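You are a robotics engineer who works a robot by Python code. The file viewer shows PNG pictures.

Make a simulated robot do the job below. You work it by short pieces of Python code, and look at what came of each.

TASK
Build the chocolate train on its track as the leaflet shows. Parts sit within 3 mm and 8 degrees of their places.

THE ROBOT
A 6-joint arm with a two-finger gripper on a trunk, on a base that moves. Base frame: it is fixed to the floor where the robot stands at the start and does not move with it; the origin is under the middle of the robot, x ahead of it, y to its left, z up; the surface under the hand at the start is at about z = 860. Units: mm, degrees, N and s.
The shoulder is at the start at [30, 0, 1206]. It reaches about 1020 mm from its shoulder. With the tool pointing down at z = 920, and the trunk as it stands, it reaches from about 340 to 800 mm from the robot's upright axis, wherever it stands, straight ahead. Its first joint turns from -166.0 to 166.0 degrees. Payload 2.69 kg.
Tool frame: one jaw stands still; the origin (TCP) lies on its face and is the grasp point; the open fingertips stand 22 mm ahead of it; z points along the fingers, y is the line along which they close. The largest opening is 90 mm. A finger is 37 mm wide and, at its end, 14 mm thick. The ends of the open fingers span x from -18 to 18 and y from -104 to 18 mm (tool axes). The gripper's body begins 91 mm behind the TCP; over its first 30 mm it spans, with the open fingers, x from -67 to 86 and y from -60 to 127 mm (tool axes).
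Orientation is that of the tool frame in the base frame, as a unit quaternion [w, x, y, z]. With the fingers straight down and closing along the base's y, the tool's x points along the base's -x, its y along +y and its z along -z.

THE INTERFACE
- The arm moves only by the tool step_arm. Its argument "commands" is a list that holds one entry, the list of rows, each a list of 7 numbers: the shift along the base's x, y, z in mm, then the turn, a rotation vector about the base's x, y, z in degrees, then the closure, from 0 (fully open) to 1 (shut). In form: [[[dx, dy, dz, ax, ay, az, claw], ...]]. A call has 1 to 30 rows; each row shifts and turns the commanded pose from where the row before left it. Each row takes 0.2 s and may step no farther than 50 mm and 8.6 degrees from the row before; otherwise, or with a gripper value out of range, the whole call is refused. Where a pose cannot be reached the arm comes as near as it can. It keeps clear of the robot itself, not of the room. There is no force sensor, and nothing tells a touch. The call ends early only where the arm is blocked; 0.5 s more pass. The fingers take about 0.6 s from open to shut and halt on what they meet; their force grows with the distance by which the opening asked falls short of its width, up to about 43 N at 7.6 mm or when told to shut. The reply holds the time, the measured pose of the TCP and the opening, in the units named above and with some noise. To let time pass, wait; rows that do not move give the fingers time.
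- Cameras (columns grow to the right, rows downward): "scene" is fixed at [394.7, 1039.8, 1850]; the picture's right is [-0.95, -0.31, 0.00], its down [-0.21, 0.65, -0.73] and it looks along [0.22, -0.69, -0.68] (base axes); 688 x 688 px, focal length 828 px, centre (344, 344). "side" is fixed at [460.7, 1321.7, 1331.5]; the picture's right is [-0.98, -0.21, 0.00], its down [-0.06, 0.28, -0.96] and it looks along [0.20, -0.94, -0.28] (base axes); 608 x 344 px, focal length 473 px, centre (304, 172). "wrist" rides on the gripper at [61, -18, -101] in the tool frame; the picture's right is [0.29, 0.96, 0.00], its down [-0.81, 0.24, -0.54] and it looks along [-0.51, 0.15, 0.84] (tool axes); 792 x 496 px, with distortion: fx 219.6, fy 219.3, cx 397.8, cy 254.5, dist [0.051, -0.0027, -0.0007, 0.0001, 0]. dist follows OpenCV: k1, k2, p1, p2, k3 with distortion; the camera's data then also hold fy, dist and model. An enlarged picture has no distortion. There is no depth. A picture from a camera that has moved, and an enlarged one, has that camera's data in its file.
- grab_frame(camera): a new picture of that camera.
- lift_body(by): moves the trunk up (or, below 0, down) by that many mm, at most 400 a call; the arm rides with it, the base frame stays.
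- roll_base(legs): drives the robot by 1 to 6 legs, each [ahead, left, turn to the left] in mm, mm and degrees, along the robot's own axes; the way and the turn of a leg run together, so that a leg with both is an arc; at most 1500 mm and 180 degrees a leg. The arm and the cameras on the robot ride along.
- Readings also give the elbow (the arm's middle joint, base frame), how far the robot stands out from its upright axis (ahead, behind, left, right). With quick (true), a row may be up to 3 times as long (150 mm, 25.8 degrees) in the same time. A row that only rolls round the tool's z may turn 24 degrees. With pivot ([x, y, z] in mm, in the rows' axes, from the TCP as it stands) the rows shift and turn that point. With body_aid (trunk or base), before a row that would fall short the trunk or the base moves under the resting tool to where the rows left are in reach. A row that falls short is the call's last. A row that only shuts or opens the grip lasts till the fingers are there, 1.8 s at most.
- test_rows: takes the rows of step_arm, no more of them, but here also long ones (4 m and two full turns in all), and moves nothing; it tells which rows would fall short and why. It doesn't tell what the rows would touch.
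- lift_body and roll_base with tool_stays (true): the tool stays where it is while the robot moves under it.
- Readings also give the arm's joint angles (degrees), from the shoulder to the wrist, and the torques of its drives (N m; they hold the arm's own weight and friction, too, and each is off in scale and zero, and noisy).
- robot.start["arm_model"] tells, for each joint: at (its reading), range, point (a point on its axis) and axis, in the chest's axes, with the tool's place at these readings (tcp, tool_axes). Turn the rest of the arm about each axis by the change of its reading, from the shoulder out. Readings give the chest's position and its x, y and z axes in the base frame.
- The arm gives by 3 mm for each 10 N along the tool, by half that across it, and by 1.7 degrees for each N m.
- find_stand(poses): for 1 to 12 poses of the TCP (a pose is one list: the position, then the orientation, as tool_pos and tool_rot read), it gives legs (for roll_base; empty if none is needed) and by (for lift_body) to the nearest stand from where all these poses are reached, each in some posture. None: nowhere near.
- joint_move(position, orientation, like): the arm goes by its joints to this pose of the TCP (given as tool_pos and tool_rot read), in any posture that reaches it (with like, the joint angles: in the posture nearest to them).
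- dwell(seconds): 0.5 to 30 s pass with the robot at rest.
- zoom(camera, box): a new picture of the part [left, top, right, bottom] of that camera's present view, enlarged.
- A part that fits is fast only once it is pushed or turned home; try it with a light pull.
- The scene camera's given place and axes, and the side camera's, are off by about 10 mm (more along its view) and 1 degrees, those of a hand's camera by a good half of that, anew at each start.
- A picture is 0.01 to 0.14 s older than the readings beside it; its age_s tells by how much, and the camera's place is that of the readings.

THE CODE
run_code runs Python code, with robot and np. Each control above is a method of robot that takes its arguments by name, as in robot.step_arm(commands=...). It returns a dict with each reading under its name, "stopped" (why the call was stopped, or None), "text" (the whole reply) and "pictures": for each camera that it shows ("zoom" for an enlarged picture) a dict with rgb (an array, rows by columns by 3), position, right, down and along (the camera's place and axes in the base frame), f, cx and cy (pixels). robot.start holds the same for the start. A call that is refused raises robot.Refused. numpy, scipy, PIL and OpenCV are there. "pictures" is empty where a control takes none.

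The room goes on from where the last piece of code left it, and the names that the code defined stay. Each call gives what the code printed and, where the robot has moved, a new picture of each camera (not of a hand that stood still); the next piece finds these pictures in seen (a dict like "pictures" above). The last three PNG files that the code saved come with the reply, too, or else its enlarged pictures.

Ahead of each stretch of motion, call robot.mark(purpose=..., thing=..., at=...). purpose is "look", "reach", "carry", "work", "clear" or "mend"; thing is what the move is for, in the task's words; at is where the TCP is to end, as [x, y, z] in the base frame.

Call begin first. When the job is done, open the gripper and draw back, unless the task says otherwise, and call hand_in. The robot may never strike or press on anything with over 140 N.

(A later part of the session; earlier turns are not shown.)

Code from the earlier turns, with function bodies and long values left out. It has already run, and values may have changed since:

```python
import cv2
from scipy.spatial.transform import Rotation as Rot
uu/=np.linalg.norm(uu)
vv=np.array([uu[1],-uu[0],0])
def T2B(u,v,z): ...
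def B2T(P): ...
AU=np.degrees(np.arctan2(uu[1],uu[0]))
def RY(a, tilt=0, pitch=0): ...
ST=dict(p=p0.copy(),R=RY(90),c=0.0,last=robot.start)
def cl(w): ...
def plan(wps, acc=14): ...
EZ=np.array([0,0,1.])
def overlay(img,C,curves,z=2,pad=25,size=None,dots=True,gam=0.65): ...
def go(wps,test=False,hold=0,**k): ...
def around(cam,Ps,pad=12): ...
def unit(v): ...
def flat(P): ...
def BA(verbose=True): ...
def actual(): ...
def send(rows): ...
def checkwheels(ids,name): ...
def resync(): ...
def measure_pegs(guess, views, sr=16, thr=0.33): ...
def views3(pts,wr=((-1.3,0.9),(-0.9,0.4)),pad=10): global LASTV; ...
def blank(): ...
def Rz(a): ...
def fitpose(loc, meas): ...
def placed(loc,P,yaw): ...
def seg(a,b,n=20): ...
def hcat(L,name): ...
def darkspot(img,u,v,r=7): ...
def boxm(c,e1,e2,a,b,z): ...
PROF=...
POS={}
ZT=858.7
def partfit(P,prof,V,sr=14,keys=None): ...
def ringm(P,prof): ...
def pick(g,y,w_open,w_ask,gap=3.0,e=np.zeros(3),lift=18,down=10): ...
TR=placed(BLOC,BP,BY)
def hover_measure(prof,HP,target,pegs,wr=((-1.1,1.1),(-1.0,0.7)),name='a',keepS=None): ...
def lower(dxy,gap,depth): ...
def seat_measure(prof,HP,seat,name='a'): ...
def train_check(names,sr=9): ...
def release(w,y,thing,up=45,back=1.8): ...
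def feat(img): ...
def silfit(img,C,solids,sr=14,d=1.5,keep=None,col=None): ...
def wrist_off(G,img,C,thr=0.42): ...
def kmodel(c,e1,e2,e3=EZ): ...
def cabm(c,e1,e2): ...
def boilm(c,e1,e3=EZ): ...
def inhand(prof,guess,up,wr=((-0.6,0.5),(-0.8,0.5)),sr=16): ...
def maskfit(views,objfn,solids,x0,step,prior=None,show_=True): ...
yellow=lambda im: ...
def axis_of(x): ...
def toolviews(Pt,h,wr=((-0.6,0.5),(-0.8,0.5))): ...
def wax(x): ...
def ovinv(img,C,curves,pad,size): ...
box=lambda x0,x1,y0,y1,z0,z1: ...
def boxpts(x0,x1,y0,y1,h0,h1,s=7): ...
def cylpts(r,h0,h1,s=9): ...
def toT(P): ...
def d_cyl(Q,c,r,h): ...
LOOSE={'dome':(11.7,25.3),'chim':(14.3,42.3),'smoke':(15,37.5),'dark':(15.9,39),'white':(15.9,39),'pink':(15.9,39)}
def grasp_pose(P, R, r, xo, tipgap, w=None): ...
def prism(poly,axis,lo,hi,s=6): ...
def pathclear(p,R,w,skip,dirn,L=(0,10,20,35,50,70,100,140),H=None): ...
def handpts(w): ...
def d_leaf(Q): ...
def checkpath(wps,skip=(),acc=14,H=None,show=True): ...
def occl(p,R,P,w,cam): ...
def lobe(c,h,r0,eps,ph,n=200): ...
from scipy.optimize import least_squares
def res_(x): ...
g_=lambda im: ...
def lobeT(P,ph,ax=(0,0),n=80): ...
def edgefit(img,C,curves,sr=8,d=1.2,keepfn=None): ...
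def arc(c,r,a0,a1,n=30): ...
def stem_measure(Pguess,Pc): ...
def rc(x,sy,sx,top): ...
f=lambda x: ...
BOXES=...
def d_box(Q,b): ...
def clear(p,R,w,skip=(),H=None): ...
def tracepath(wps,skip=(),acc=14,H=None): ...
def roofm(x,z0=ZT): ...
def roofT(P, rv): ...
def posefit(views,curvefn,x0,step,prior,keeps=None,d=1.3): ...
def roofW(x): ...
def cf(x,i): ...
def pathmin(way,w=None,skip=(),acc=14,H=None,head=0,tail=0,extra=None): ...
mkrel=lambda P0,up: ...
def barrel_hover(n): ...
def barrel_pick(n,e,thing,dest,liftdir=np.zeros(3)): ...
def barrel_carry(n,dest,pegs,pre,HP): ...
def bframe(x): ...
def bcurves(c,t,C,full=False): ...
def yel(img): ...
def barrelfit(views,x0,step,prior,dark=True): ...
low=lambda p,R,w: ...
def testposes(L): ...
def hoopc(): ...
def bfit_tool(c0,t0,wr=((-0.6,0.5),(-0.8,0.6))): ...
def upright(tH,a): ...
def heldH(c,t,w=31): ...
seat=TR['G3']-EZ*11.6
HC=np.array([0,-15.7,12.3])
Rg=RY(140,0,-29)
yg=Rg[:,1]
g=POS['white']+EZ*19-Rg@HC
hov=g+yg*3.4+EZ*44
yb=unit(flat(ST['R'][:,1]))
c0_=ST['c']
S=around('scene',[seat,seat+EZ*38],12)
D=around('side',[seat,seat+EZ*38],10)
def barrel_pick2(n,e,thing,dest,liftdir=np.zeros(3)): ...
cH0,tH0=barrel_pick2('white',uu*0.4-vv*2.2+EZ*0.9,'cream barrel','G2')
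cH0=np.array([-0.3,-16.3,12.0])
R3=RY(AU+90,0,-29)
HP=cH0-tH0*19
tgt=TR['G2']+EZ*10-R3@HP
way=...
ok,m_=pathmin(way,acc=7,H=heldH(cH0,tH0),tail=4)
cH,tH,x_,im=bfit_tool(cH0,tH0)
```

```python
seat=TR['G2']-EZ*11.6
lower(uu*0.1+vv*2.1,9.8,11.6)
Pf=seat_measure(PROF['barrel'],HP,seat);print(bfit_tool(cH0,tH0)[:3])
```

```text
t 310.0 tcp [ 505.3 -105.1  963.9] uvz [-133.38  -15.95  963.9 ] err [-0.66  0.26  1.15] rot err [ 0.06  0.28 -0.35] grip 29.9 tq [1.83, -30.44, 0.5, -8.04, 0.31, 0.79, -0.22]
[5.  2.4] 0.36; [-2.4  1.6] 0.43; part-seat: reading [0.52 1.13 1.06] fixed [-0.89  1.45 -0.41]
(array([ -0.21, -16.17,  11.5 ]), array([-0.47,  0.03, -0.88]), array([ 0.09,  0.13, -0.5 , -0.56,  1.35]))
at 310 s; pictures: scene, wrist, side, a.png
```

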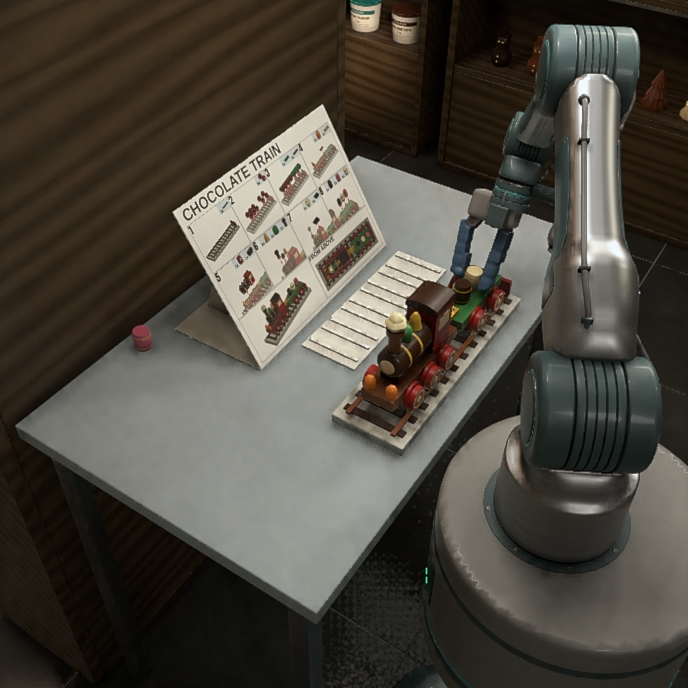

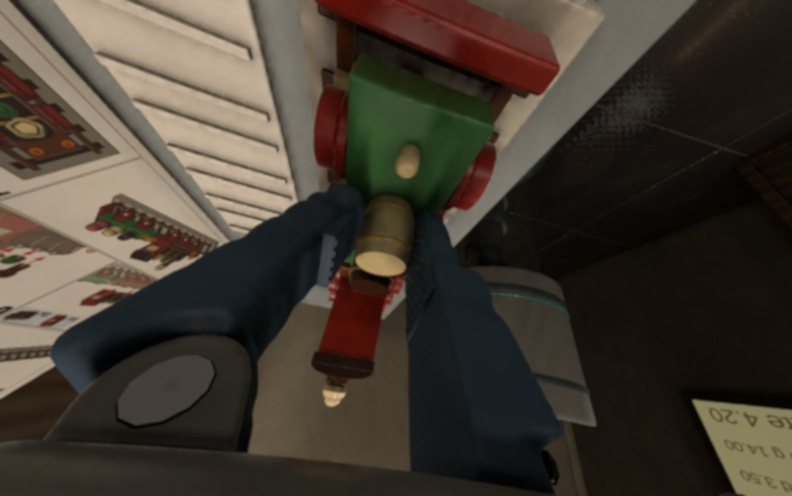

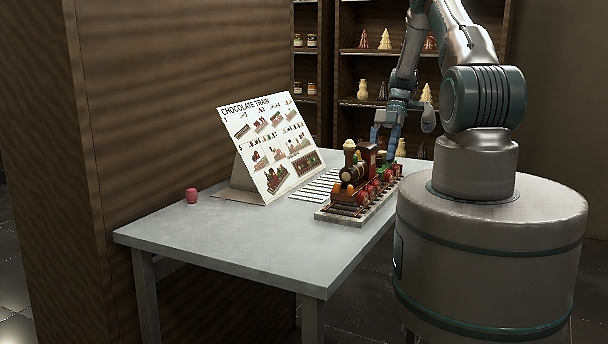

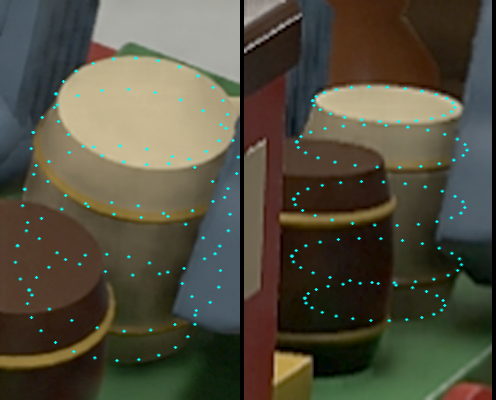

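```python
BOXES['cream']=(-143,-111.5,-16.7,14.9,971.5)
for a in (60,66,72,78,84,90):
    R=RY(a,0,-29);g=POS['pink']+EZ*19-R@HC;print(a,pathclear(g+R[:,1]*3.4,R,40,('pink','table'),EZ,(0,20,45,80)))
Rg=RY(70,0,-29);yg=Rg[:,1];g=POS['pink']+EZ*19-Rg@HC;hov=g+yg*3.4+EZ*44
yb=unit(flat(ST['R'][:,1]))
way=[dict(p=T2B(-95,112,1028),r=50),dict(p=T2B(230,165,1022),R=RY(135,0,-29),r=70),dict(p=T2B(312,320,985),R=RY(86,0,-29),r=60),dict(p=hov+EZ*20+uu*6-vv*14,R=Rg,r=18),dict(p=hov,v=24)]
c0_=ST['c'];ST['c']=cl(40);tracepath(mkrel(ST['p'],56)+way);ST['c']=c0_;blank()
```

```text
60 {'fix': (25.8, 'wall', 0), 'mov': (26.2, 'leaf', 0), 'body': (36.8, 'leaf', 80), 'dummy': (16.5, 'wall', 0), 'cam': (71.1, 'leaf', 80)}
66 {'fix': (28.7, 'wall', 0), 'mov': (24.1, 'leaf', 0), 'body': (31.2, 'leaf', 80), 'dummy': (31.4, 'wall', 0), 'cam': (61.0, 'leaf', 80)}
72 {'fix': (32.0, 'wall', 0), 'mov': (21.7, 'leaf', 0), 'body': (25.5, 'leaf', 80), 'dummy': (46.6, 'wall', 0), 'cam': (50.7, 'leaf', 80)}
78 {'fix': (34.6, 'wall', 0), 'mov': (19.8, 'leaf', 0), 'body': (17.5, 'leaf', 80), 'dummy': (59.2, 'wall', 0), 'cam': (38.6, 'leaf', 0)}
84 {'fix': (36.9, 'wall', 0), 'mov': (18.4, 'leaf', 0), 'body': (8.1, 'leaf', 80), 'dummy': (69.5, 'wall', 0), 'cam': (23.5, 'leaf', 20)}
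90 {'fix': (39.3, 'wall', 0), 'mov': (18.3, 'leaf', 0), 'body': (0.0, 'leaf', 80), 'dummy': (79.6, 'wall', 0), 'cam': (9.0, 'leaf', 20)}
0 [-133.  -17.  965.] 165 {'fix': (0.0, 'wagon'), 'mov': (0.0, 'wagon')}
1 [-133.  -17.  976.] 165 {'fix': (0.3, 'cream'), 'mov': (3.5, 'wagon')}
2 [-133.  -17.  991.] 165 {'fix': (0.3, 'cream'), 'mov': (8.4, 'cream')}
3 [-133.  -17. 1007.] 165 {'fix': (6.8, 'cream'), 'mov': (15.4, 'cream')}
4 [-129.   -3. 1020.] 165 {'fix': (19.8, 'cream')}
5 [-119.   32. 1022.] 165 {'fix': (22.5, 'cream')}
6 [-106.   73. 1025.] 165 {}
7 [ -80.  107. 1027.] 164 {}
8 [ -39.  121. 1027.] 160 {}
9 [   4.  128. 1026.] 156 {}
10 [  47.  135. 1025.] 152 {}
11 [  90.  142. 1025.] 148 {}
12 [ 133.  149. 1024.] 144 {'dummy': (29.5, 'stack')}
13 [ 176.  157. 1023.] 140 {}
14 [ 216.  174. 1019.] 136 {}
15 [ 237.  191. 1016.] 128 {}
16 [ 254.  211. 1011.] 121 {}
17 [ 267.  235. 1005.] 113 {}
18 [280. 260. 999.] 105 {}
19 [293. 284. 994.] 97 {}
20 [300. 309. 987.] 90 {}
21 [301. 343. 977.] 82 {}
22 [290. 382. 964.] 76 {}
23 [279. 410. 953.] 71 {}
24 [274. 424. 939.] 70 {'fix': (16.7, 'pink'), 'mov': (21.3, 'pink')}
25 [271. 429. 932.] 70 {'fix': (8.9, 'pink'), 'mov': (15.8, 'pink')}
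every row is in reach
at 310 s; pictures: scene, wrist, side, z.png
```

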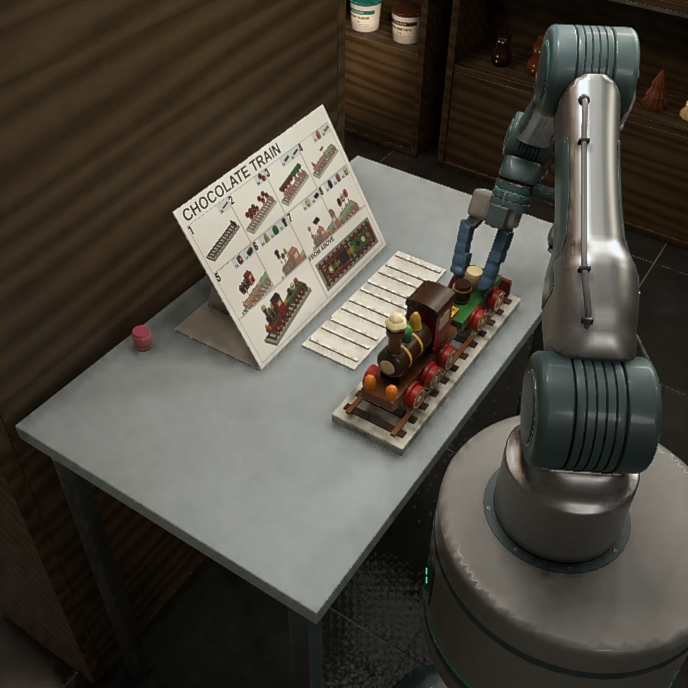

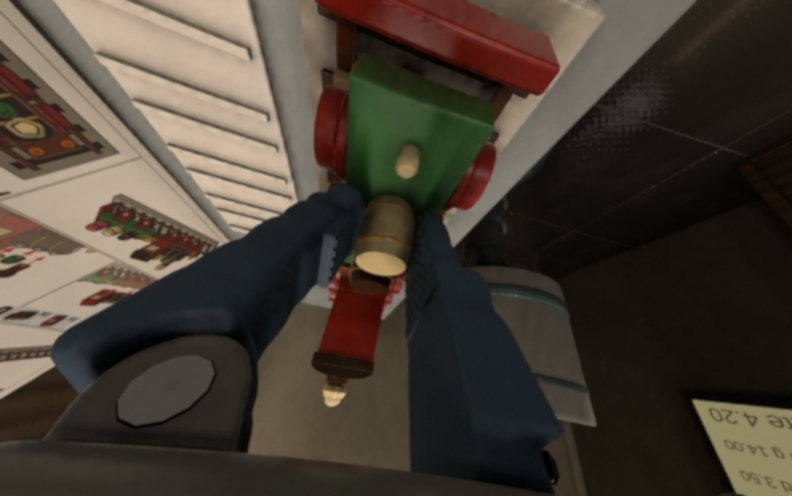

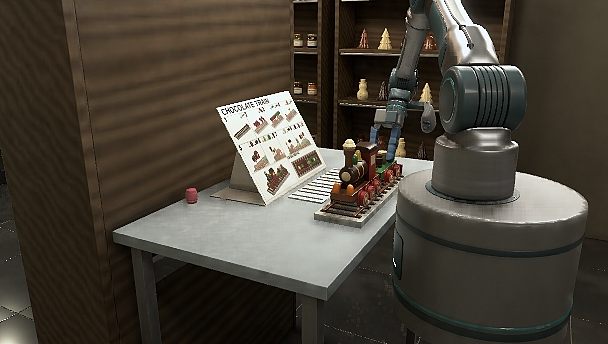

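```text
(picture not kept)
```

```python
release(40,yb,'cream barrel',up=56)
robot.mark(purpose='reach',thing='pink barrel',at=g.tolist())
rel=[dict(p=ST['p']+EZ*2+yb*2.4,v=3,r=1),dict(p=ST['p']+yb*2.4+EZ*42,v=16,r=0),dict(p=ST['p']+yb*2.4+EZ*56,r=13)]
go(rel+way);print(ST['last']['joint angles'])
pf,ae=barrel_hover('pink')
S=around('scene',[seat,seat+EZ*38],12);D=around('side',[seat,seat+EZ*38],10)
hcat([overlay(*v,ringm(seat,PROF['barrel']),size=420,pad=35,gam=0.5) for v in(S,D)],'b')
```

```text
t 310.8 tcp [ 505.2 -104.8  964.1] uvz [-133.12  -16.13  964.1 ] err [-0.76  0.56  1.35] rot err [ 0.26 -0.21 -0.22] grip 40.1 tq [1.7, -30.39, 0.5, -8.48, 0.27, 0.83, -0.18]
t 316.7 tcp [1042.8  168.8  932.4] uvz [273.12 429.79 932.4 ] err [ 1.1   1.4  -0.06] rot err [0.03 0.08 0.14] grip 40.1 tq [1.46, -32.65, 0.49, -9.23, 0.05, -0.66, -0.14]
[18.2, 55.9, 0.0, 83.0, -4.7, 12.1, 6.4]
 W[-4.8, 2.2]0.42 d=[-0.7  0.7] S[1.8, -0.4]0.40 d=[-0.41 -0.31] D[0.6, -0.4]0.57 d=[-0.57  0.12]
arm err [ 0.72  0.13 -0.28]
at 317 s; pictures: scene, wrist, side, a.png, b.png
```

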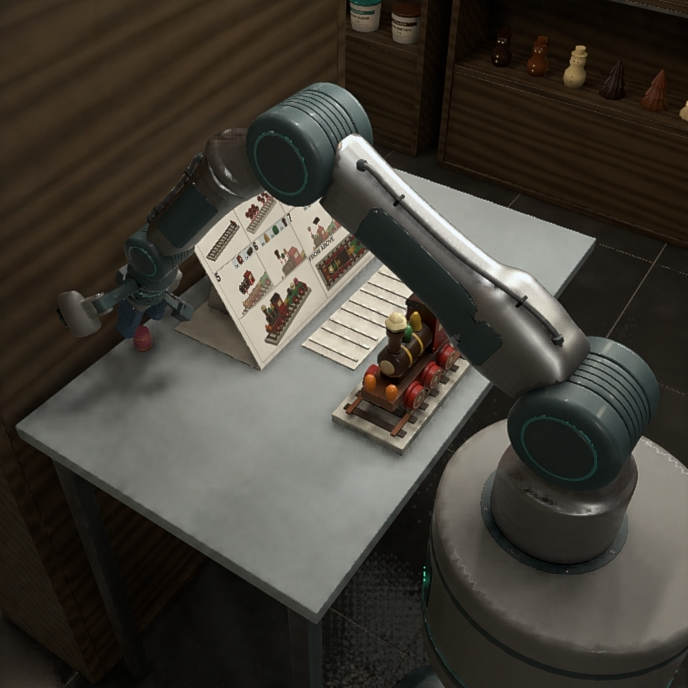

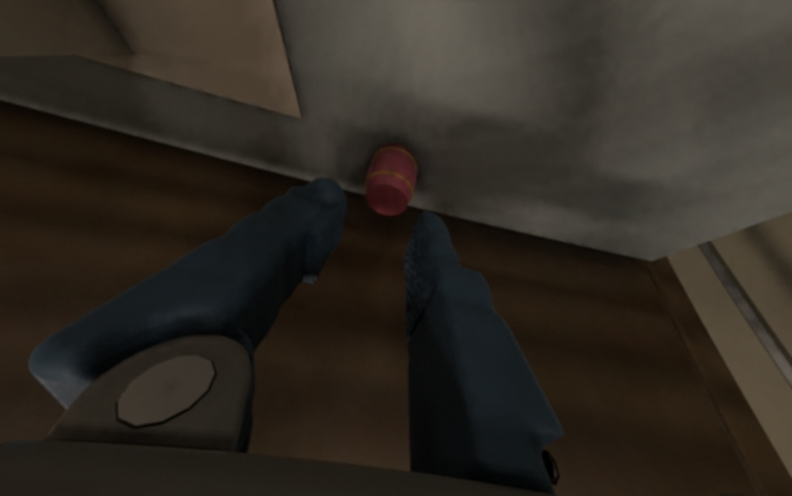

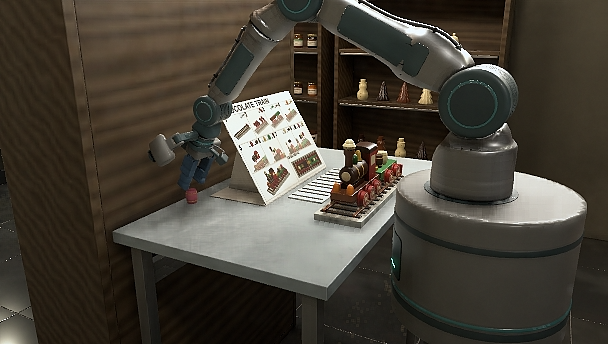

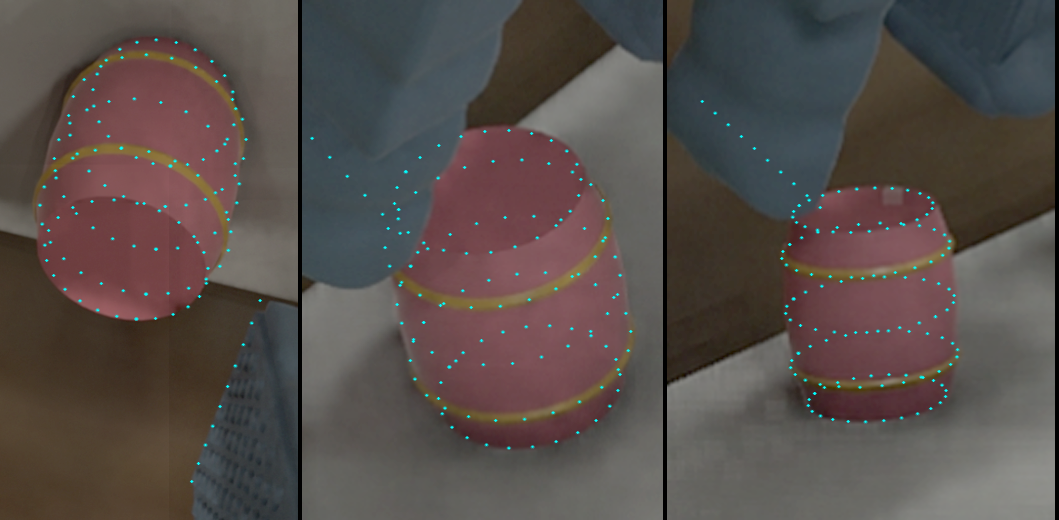

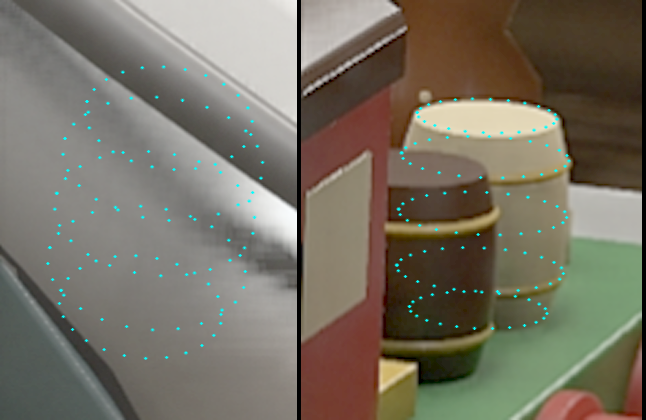

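```python
cH0,tH0=barrel_pick2('pink',uu*1.2-vv*0.5+EZ*0.3,'pink barrel','G1')
LOOSE.pop('pink');print(ST['last']['joint angles']);print(robot.start['arm_model'])
```

```text
t 318.4 tcp [1039.8  163.8  887.9] uvz [267.5  428.22 887.9 ] err [-1.07  0.42 -0.26] rot err [0.03 0.08 0.14] grip 40.1 tq [1.75, -32.9, 0.33, -9.21, 0.14, -0.53, -0.19]
t 319.3 tcp [1039.1  164.6  889.3] uvz [268.09 427.33 889.3 ] err [-1.77  1.22  1.14] rot err [0.17 0.05 0.06] grip 30.2 tq [2.38, -31.7, 0.45, -8.98, 0.08, -0.33, -0.16]
30.2 expected in hand [ -1.16 -16.1   13.28] [-0.48  0.   -0.88]
t 320.4 tcp [1038.3  162.9  909.1] uvz [266.24 427.01 909.1 ] err [-2.57 -0.48  0.94] rot err [0.17 0.05 0.06] grip 30.2 tq [1.21, -33.1, 0.64, -9.82, 0.01, -0.63, -0.17]
[ -0.89 -16.25  11.77] [-0.47  0.   -0.88] [ 0.26 -0.15 -1.51 -0.65  0.11] 30.2
[18.7, 58.3, 0.0, 82.7, -3.9, 10.1, 5.2]
{'at': [-7.75, 20.53, 0.0, 107.7, -0.03, 51.67, 7.76], 'range': [[-164.0, 164.0], [-84.0, 118.0], [0.0, 0.0], [2.0, 147.0], [-164.0, 164.0], [-115.0, 115.0], [-172.0, 172.0]], 'point': [[27.2, -0.3, -172.4], [26.7, -0.4, 0.7], [68.7, 5.4, 114.8], [203.3, 23.7, 367.2], [320.9, 39.7, 324.5], [519.5, 66.7, 167.5], [519.8, 66.7, 97.5]], 'axis': [[0.0027, 0.0003, -1.0], [-0.1348, 0.9909, -0.0001], [0.0, 0.0, 0.0], [-0.1348, 0.9909, -0.0001], [0.7801, 0.1061, -0.6166], [-0.1351, 0.9908, -0.0004], [0.0046, 0.0002, -1.0]], 'slides': [False, False, False, False, False, False, False], 'tcp': [520.6, 66.8, -70.5], 'tool_axes': [[-1.0, 0.0, -0.0046], [0.0, 1.0, 0.0002], [0.0046, 0.0002, -1.0]]}
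at 320 s; pictures: scene, wrist, side, a.png
```

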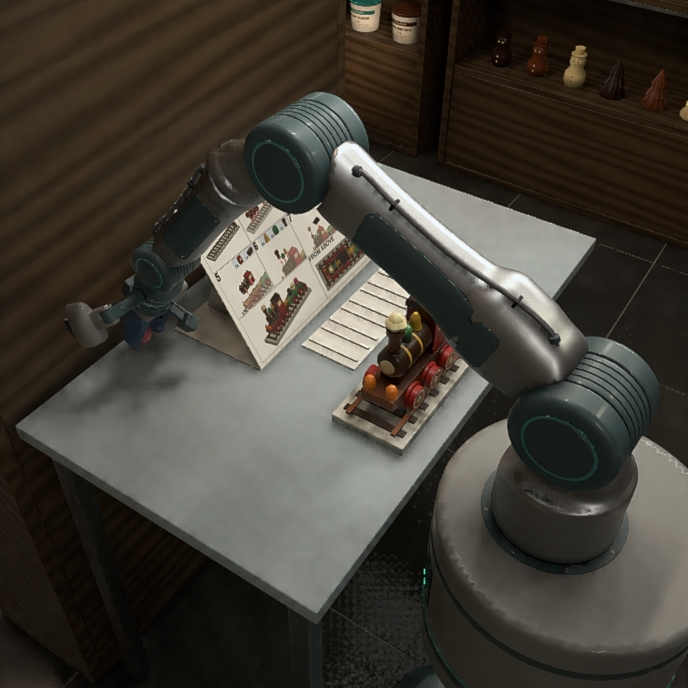

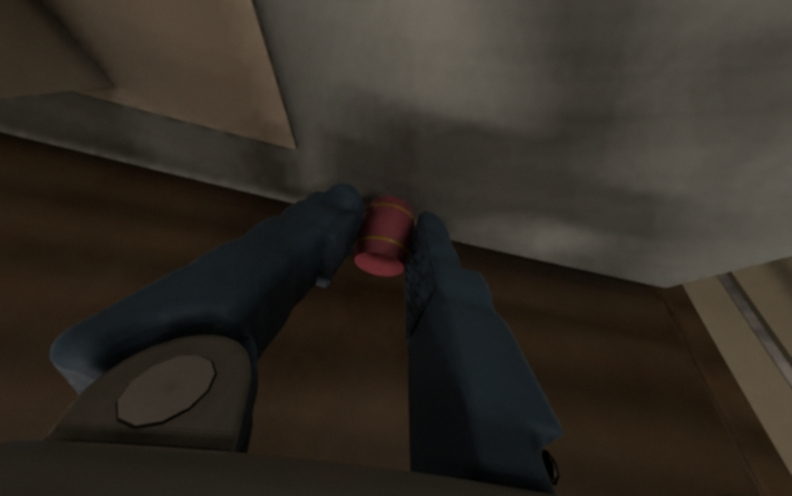

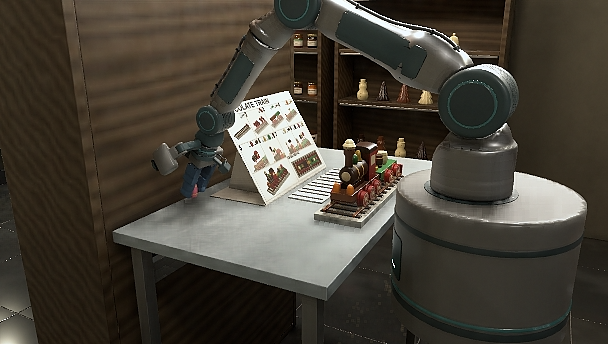

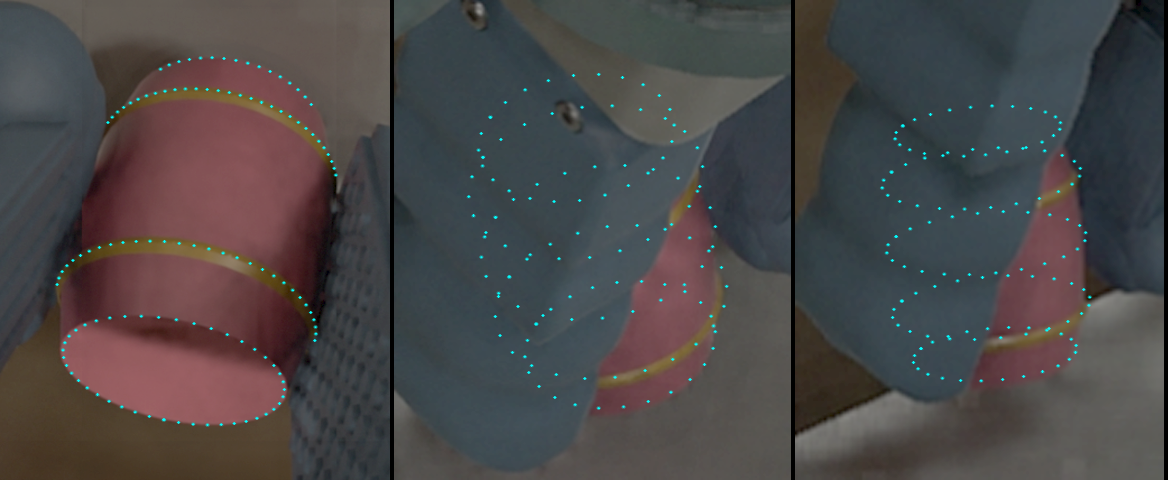

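```python
AM=robot.start['arm_model'];JI=[0,1,3,4,5,6]
def fk(q):
    Rr=np.eye(3);t=np.zeros(3)
    for j,a in zip(JI,q):
        Rj=Rot.from_rotvec(unit(np.array(AM['axis'][j]))*np.radians(a-AM['at'][j])).as_matrix();pt=np.array(AM['point'][j]);t=t+Rr@(pt-Rj@pt);Rr=Rr@Rj
    Ca=np.array(ST['last']['chest axes']).T;return np.array(ST['last']['chest position'])+Ca@(Rr@np.array(AM['tcp'])+t),Ca@Rr@np.array(AM['tool_axes']).T
q0=np.array(ST['last']['joint angles'])[JI];print(fk(q0)[0]-ST['p'])
def jtrace(way,acc,H):
    rows=plan(way,acc=acc);p_=ST['p'].copy();R_=ST['R'].copy();q=q0.copy();out=[]
    for i,r in enumerate(rows):
        p_=p_+np.array(r[:3]);R_=Rot.from_rotvec(np.radians(r[3:6])).as_matrix()@R_
        f=lambda x:(lambda P,Rr:np.r_[P-p_,200*Rot.from_matrix(Rr@R_.T).as_rotvec()])(*fk(x))
        qn=least_squares(f,q).x;c=clear(p_,R_,0,(),H);k=min(c,key=lambda k:c[k][0]);print(i,np.round(B2T(p_)).astype(int),np.round(qn).astype(int),int(np.abs(qn-q).max()),k,c[k]);q=qn
cH0=np.array([-1.1,-16.2,12.4]);HP=cH0-tH0*19;tgt=TR['G1']+EZ*10-R3@HP;Hh=heldH(cH0,tH0)
way=[dict(p=T2B(305,370,945),R=RY(82,0,-23),v=26,r=30),dict(p=T2B(300,250,952),R=RY(118,0,-21),v=34,r=50),dict(p=T2B(215,182,956),R=RY(150,0,-27),v=34,r=35),dict(p=T2B(110,179,958),R=R3,v=28,r=20),dict(p=T2B(-135,177,964),v=27,r=60),dict(p=tgt+EZ*38+vv*42,v=26,r=34),dict(p=tgt+EZ*14,v=16,r=7),dict(p=tgt,v=8)]
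jtrace(way,7,Hh)
```

```text
[-4.81  0.31  1.84]
0 [270 425 911] [18 58 83 -3 11  3] 1 part (22.9, 'table')
1 [276 415 917] [18 57 84  1 11 -2] 5 part (28.8, 'table')
2 [286 400 926] [18 55 87  6 12 -9] 7 body (36.6, 'leaf')
3 [297 381 937] [ 18  52  90  11  14 -17] 7 body (43.6, 'leaf')
4 [302 362 944] [ 18  50  93  17  15 -27] 9 mov (44.5, 'leaf')
5 [304 345 946] [ 18  48  96  26  15 -41] 14 mov (42.0, 'leaf')
6 [303 325 948] [ 19  46 100  34  16 -56] 14 mov (39.5, 'leaf')
7 [302 305 949] [ 20  45 103  40  17 -69] 12 mov (39.7, 'leaf')
8 [301 286 950] [ 22  44 105  44  19 -79] 10 mov (40.7, 'leaf')
9 [296 268 951] [ 23  43 107  46  21 -88] 8 mov (40.4, 'leaf')
10 [289 252 952] [ 25  42 109  47  23 -96] 8 mov (39.2, 'leaf')
11 [279 237 953] [  27   41  110   50   26 -106] 9 mov (36.1, 'leaf')
12 [266 223 954] [  30   41  111   50   29 -114] 8 mov (32.0, 'leaf')
13 [251 211 954] [  32   41  111   49   33 -121] 6 mov (28.5, 'leaf')
14 [235 199 955] [  35   42  110   47   36 -127] 5 mov (27.0, 'leaf')
15 [219 190 956] [  37   42  109   44   40 -132] 4 mov (28.7, 'leaf')
16 [197 183 956] [  40   43  107   40   44 -135] 3 dummy (24.3, 'stack')
17 [170 181 957] [  43   45  103   37   48 -138] 4 dummy (23.2, 'boiler')
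18 [143 180 957] [  45   47   99   33   52 -140] 4 dummy (23.1, 'boiler')
19 [116 179 958] [  47   49   95   30   56 -142] 4 dummy (23.6, 'boiler')
20 [ 89 179 959] [  49   50   91   28   59 -143] 3 dummy (22.9, 'cab')
21 [ 63 179 959] [  52   52   88   27   61 -143] 3 dummy (22.6, 'cab')
22 [ 36 178 960] [  53   53   84   25   64 -143] 3 dummy (22.4, 'cab')
23 [ 10 178 960] [  55   55   80   24   67 -144] 4 dummy (25.9, 'cab')
24 [-16 178 961] [  57   57   75   23   69 -144] 4 mov (35.4, 'leaf')
25 [-43 178 962] [  59   59   70   22   72 -144] 5 mov (35.9, 'leaf')
26 [-69 178 962] [  60   62   64   21   76 -144] 5 mov (36.4, 'leaf')
27 [-95 176 964] [  62   65   58   20   79 -144] 5 mov (38.8, 'leaf')
28 [-119  166  968] [  64   66   54   19   82 -145] 4 mov (48.7, 'leaf')
29 [-137  150  974] [  66   66   53   18   84 -146] 1 mov (66.6, 'leaf')
30 [-148  128  983] [  67   65   55   18   84 -147] 2 fix (62.1, 'wagon')
31 [-154  105  991] [  69   62   59   17   83 -149] 3 fix (45.0, 'wagon')
32 [-160   82 1000] [  71   60   62   16   83 -151] 2 fix (32.3, 'wagon')
33 [-166   59 1009] [  73   58   64   15   83 -153] 2 fix (35.5, 'wagon')
34 [-172   38 1016] [  75   57   66   15   83 -154] 2 fix (32.2, 'cream')
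35 [-175   21 1016] [  76   56   68   14   82 -156] 1 part (25.4, 'cream')
36 [-176    6 1011] [  77   55   70   14   81 -157] 1 part (17.3, 'cream')
37 [-176   -7 1004] [  78   55   72   13   79 -158] 1 part (12.8, 'cream')
38 [-176  -16  997] [  79   55   73   13   78 -159] 1 part (10.8, 'cream')
39 [-176  -17  989] [  79   55   73   13   78 -159] 0 fix (9.2, 'cream')
40 [-176  -17  984] [  79   56   73   13   77 -159] 0 fix (6.0, 'cream')
at 320 s; pictures: none, as the robot has not moved
```

```python
w1=way[:2]+[dict(p=T2B(222,186,956),R=RY(150,0,-27),v=34)]
ok,m_=pathmin(w1,acc=7,H=Hh);assert ok and m_>15
go(w1,acc=7);w_=ST['last']['grip_width'];c,t,x_,im=bfit_tool(cH0,tH0);print(w_,c,t,x_)
assert w_>29.3 and np.abs(x_[:3]).max()<2.5
w2=way[3:];ok,m_=pathmin(w2,acc=7,H=Hh,tail=4);assert ok and m_>10
go(w2,acc=7)
print('grip',ST['last']['grip_width'],ST['last']['joint angles'])
cH,tH,x_,im=bfit_tool(cH0,tH0);print(cH,tH,x_)
Pw,Pa,Pf=hover_measure(PROF['barrel'],HP,TR['G1'],['G1'],wr=((-0.7,0.7),(-1.1,0.5)))
```

```text
19 rows every row is in reach [(21.4, 'part', 'table', 0), (22.8, 'part', 'table', 0), (25.7, 'part', 'table', 1), (28.3, 'mov', 'leaf', 15)]
t 324.6 tcp [792.3 184.7 957.3] uvz [222.09 184.02 957.3 ] err [-1.88  0.61  1.3 ] rot err [ 0.03  0.07 -0.16] grip 30.2 tq [2.21, -26.38, 0.71, -7.01, 0.37, 0.62, -0.13]
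30.2 [ -0.92 -16.21  12.14] [-0.48  0.   -0.88] [ 0.18 -0.01 -0.26  0.2  -0.1 ]
26 rows every row is in reach [(17.8, 'part', 'cream', 21), (21.8, 'part', 'cream', 21), (22.4, 'dummy', 'cab', 8), (22.5, 'dummy', 'cab', 7)]
t 330.2 tcp [ 492.6 -146.1  983.3] uvz [-176.28  -17.34  983.3 ] err [-0.36 -0.64 -0.81] rot err [ 0.01  0.07 -0.15] grip 30.2 tq [1.59, -32.21, 0.68, -9.36, 0.28, 0.92, -0.17]
grip 30.2 [78.8, 55.6, 0.0, 73.9, 13.0, 77.0, -159.0]
[ -0.79 -16.24  11.8 ] [-0.47  0.   -0.88] [ 0.31 -0.04 -0.6  -0.04 -0.02]
G1 [1.91 0.7 ] 0.47; S [ 4.  -1.2] 0.51; D [ 1.  -0.4] 0.49; 
part-target: reading [-1.01 -1.14  9.37] wrist [-2.92 -1.84  9.37] fixed [-2.24 -1.56  9.31]
at 330 s; pictures: scene, wrist, side, a.png
```

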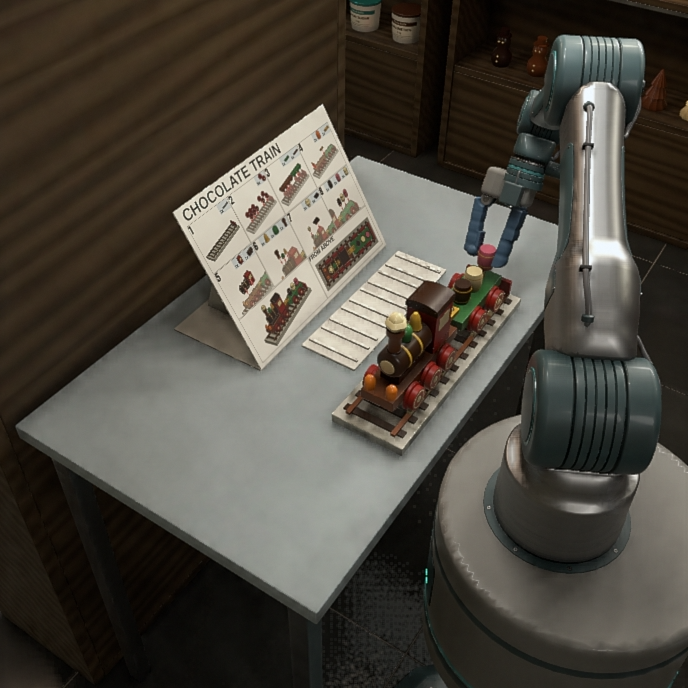

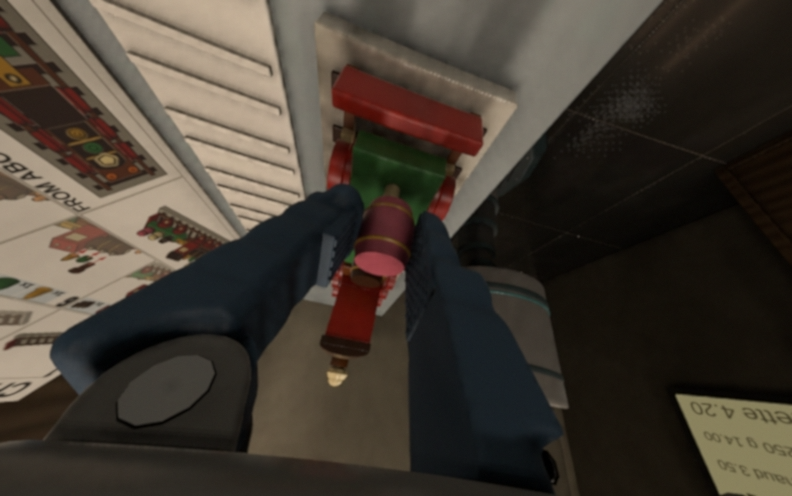

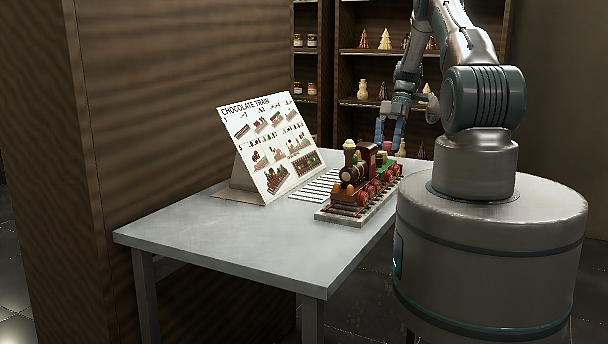

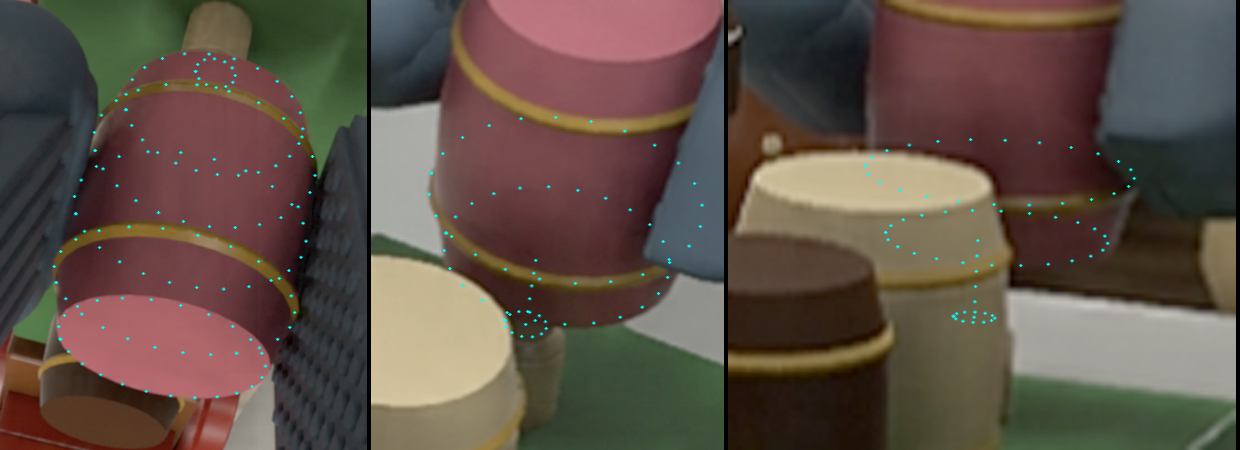

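```python
seat=TR['G1']-EZ*11.6
lower(uu*1.4+vv*1.2,9.5,11.9)
Pf=seat_measure(PROF['barrel'],HP,seat);print(bfit_tool(cH0,tH0)[:3])
```

```text
t 331.8 tcp [ 492.9 -145.4  962.2] uvz [-175.53  -17.24  962.2 ] err [-1.58 -0.97 -0.51] rot err [ 0.04  0.08 -0.24] grip 30.2 tq [1.52, -32.41, 0.63, -8.71, 0.4, 0.77, -0.16]
[ 2.2 -1.4] 0.34; [ 1.  -0.6] 0.39; part-seat: reading [ 0.86 -0.19 -0.1 ] fixed [ 0.12 -0.5   0.09]
(array([ -0.76, -16.21,  11.7 ]), array([-0.47,  0.  , -0.88]), array([ 0.34, -0.01, -0.7 , -0.07, -0.06]))
at 332 s; pictures: scene, wrist, side, a.png
```

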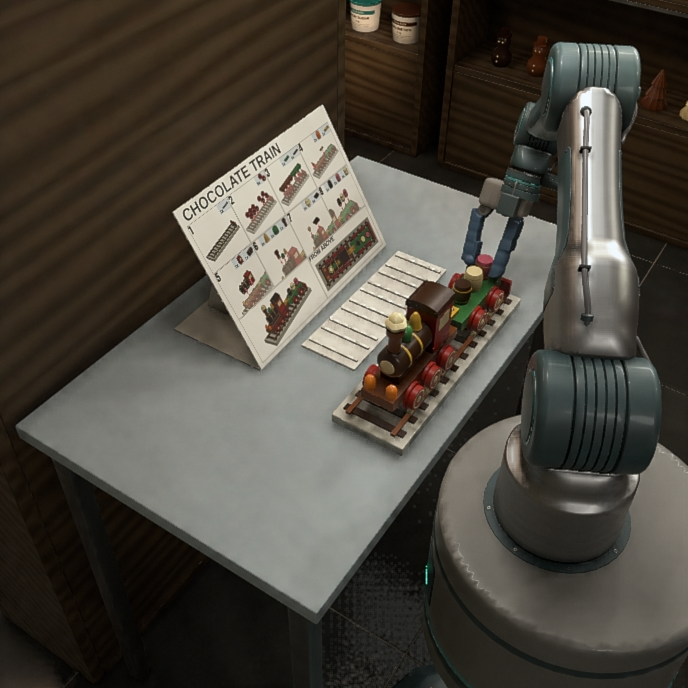

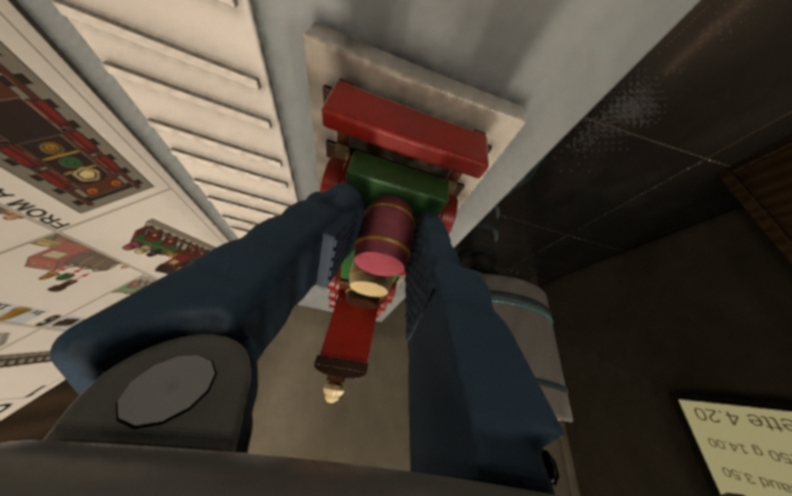

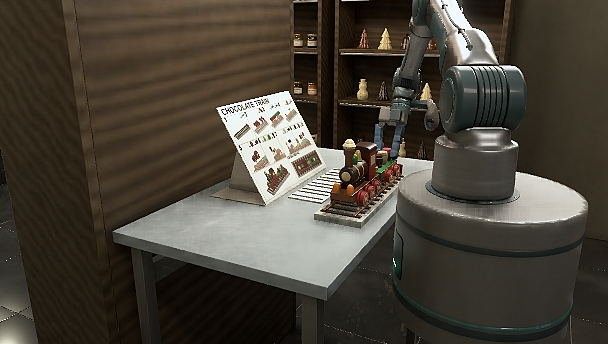

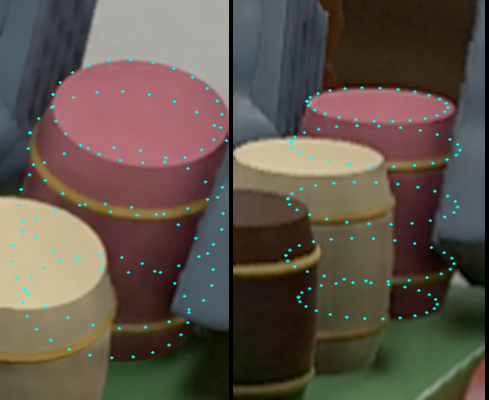

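```python
yb=unit(flat(ST['R'][:,1]));P0=ST['p'].copy();end=P0+EZ*175-vv*25-uu*10
wayf=[dict(p=P0+EZ*2+yb*2.0,v=3,r=1),dict(p=P0+yb*2.0+EZ*44,v=16,r=0),dict(p=P0+yb*2.0+EZ*70,r=20),dict(p=end,R=RY(AU+90,0,-22),c=0.0)]
t=testposes([(w['p'],w.get('R',ST['R'])) for w in wayf]);print(t);assert 'every row' in t
robot.mark(purpose='clear',thing='pink barrel',at=end.tolist())
send([[0,0,0,0,0,0,cl(40)]]*2)
go(wayf)
Pb=[T2B(a,b,z) for a in(-215,215) for b in(-66,66) for z in (ZT,960)]+[T2B(140,0,1070),T2B(-170,0,975),T2B(0,30,1030)]
SF=around('scene',Pb,4);DF=around('side',Pb,4);g_=lambda im,k=0.6:(255*(im/255.)**k).astype(np.uint8)
print(SF[0].shape,DF[0].shape)
hcat([g_(SF[0])],'a');hcat([g_(cv2.resize(DF[0],None,fx=2,fy=2,interpolation=cv2.INTER_CUBIC))],'b')
```

```text
every row is in reach
t 332.8 tcp [ 493.  -145.1  962.5] uvz [-175.21  -17.22  962.5 ] err [-1.48 -0.67 -0.21] rot err [ 0.03  0.22 -0.11] grip 39.2 tq [1.19, -31.67, 0.79, -9.24, 0.34, 0.83, -0.13]
t 335.3 tcp [ 467.5 -147.1 1139.1] uvz [-183.89  -41.28 1139.1 ] err [-0.23  0.35  1.39] rot err [ 0.19 -0.22  0.17] grip 89.8 tq [1.55, -28.58, 0.58, -10.56, 0.29, 0.71, -0.19]
(1368, 1242, 3) (606, 630, 3)
at 335 s; pictures: scene, wrist, side, a.png, b.png
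```

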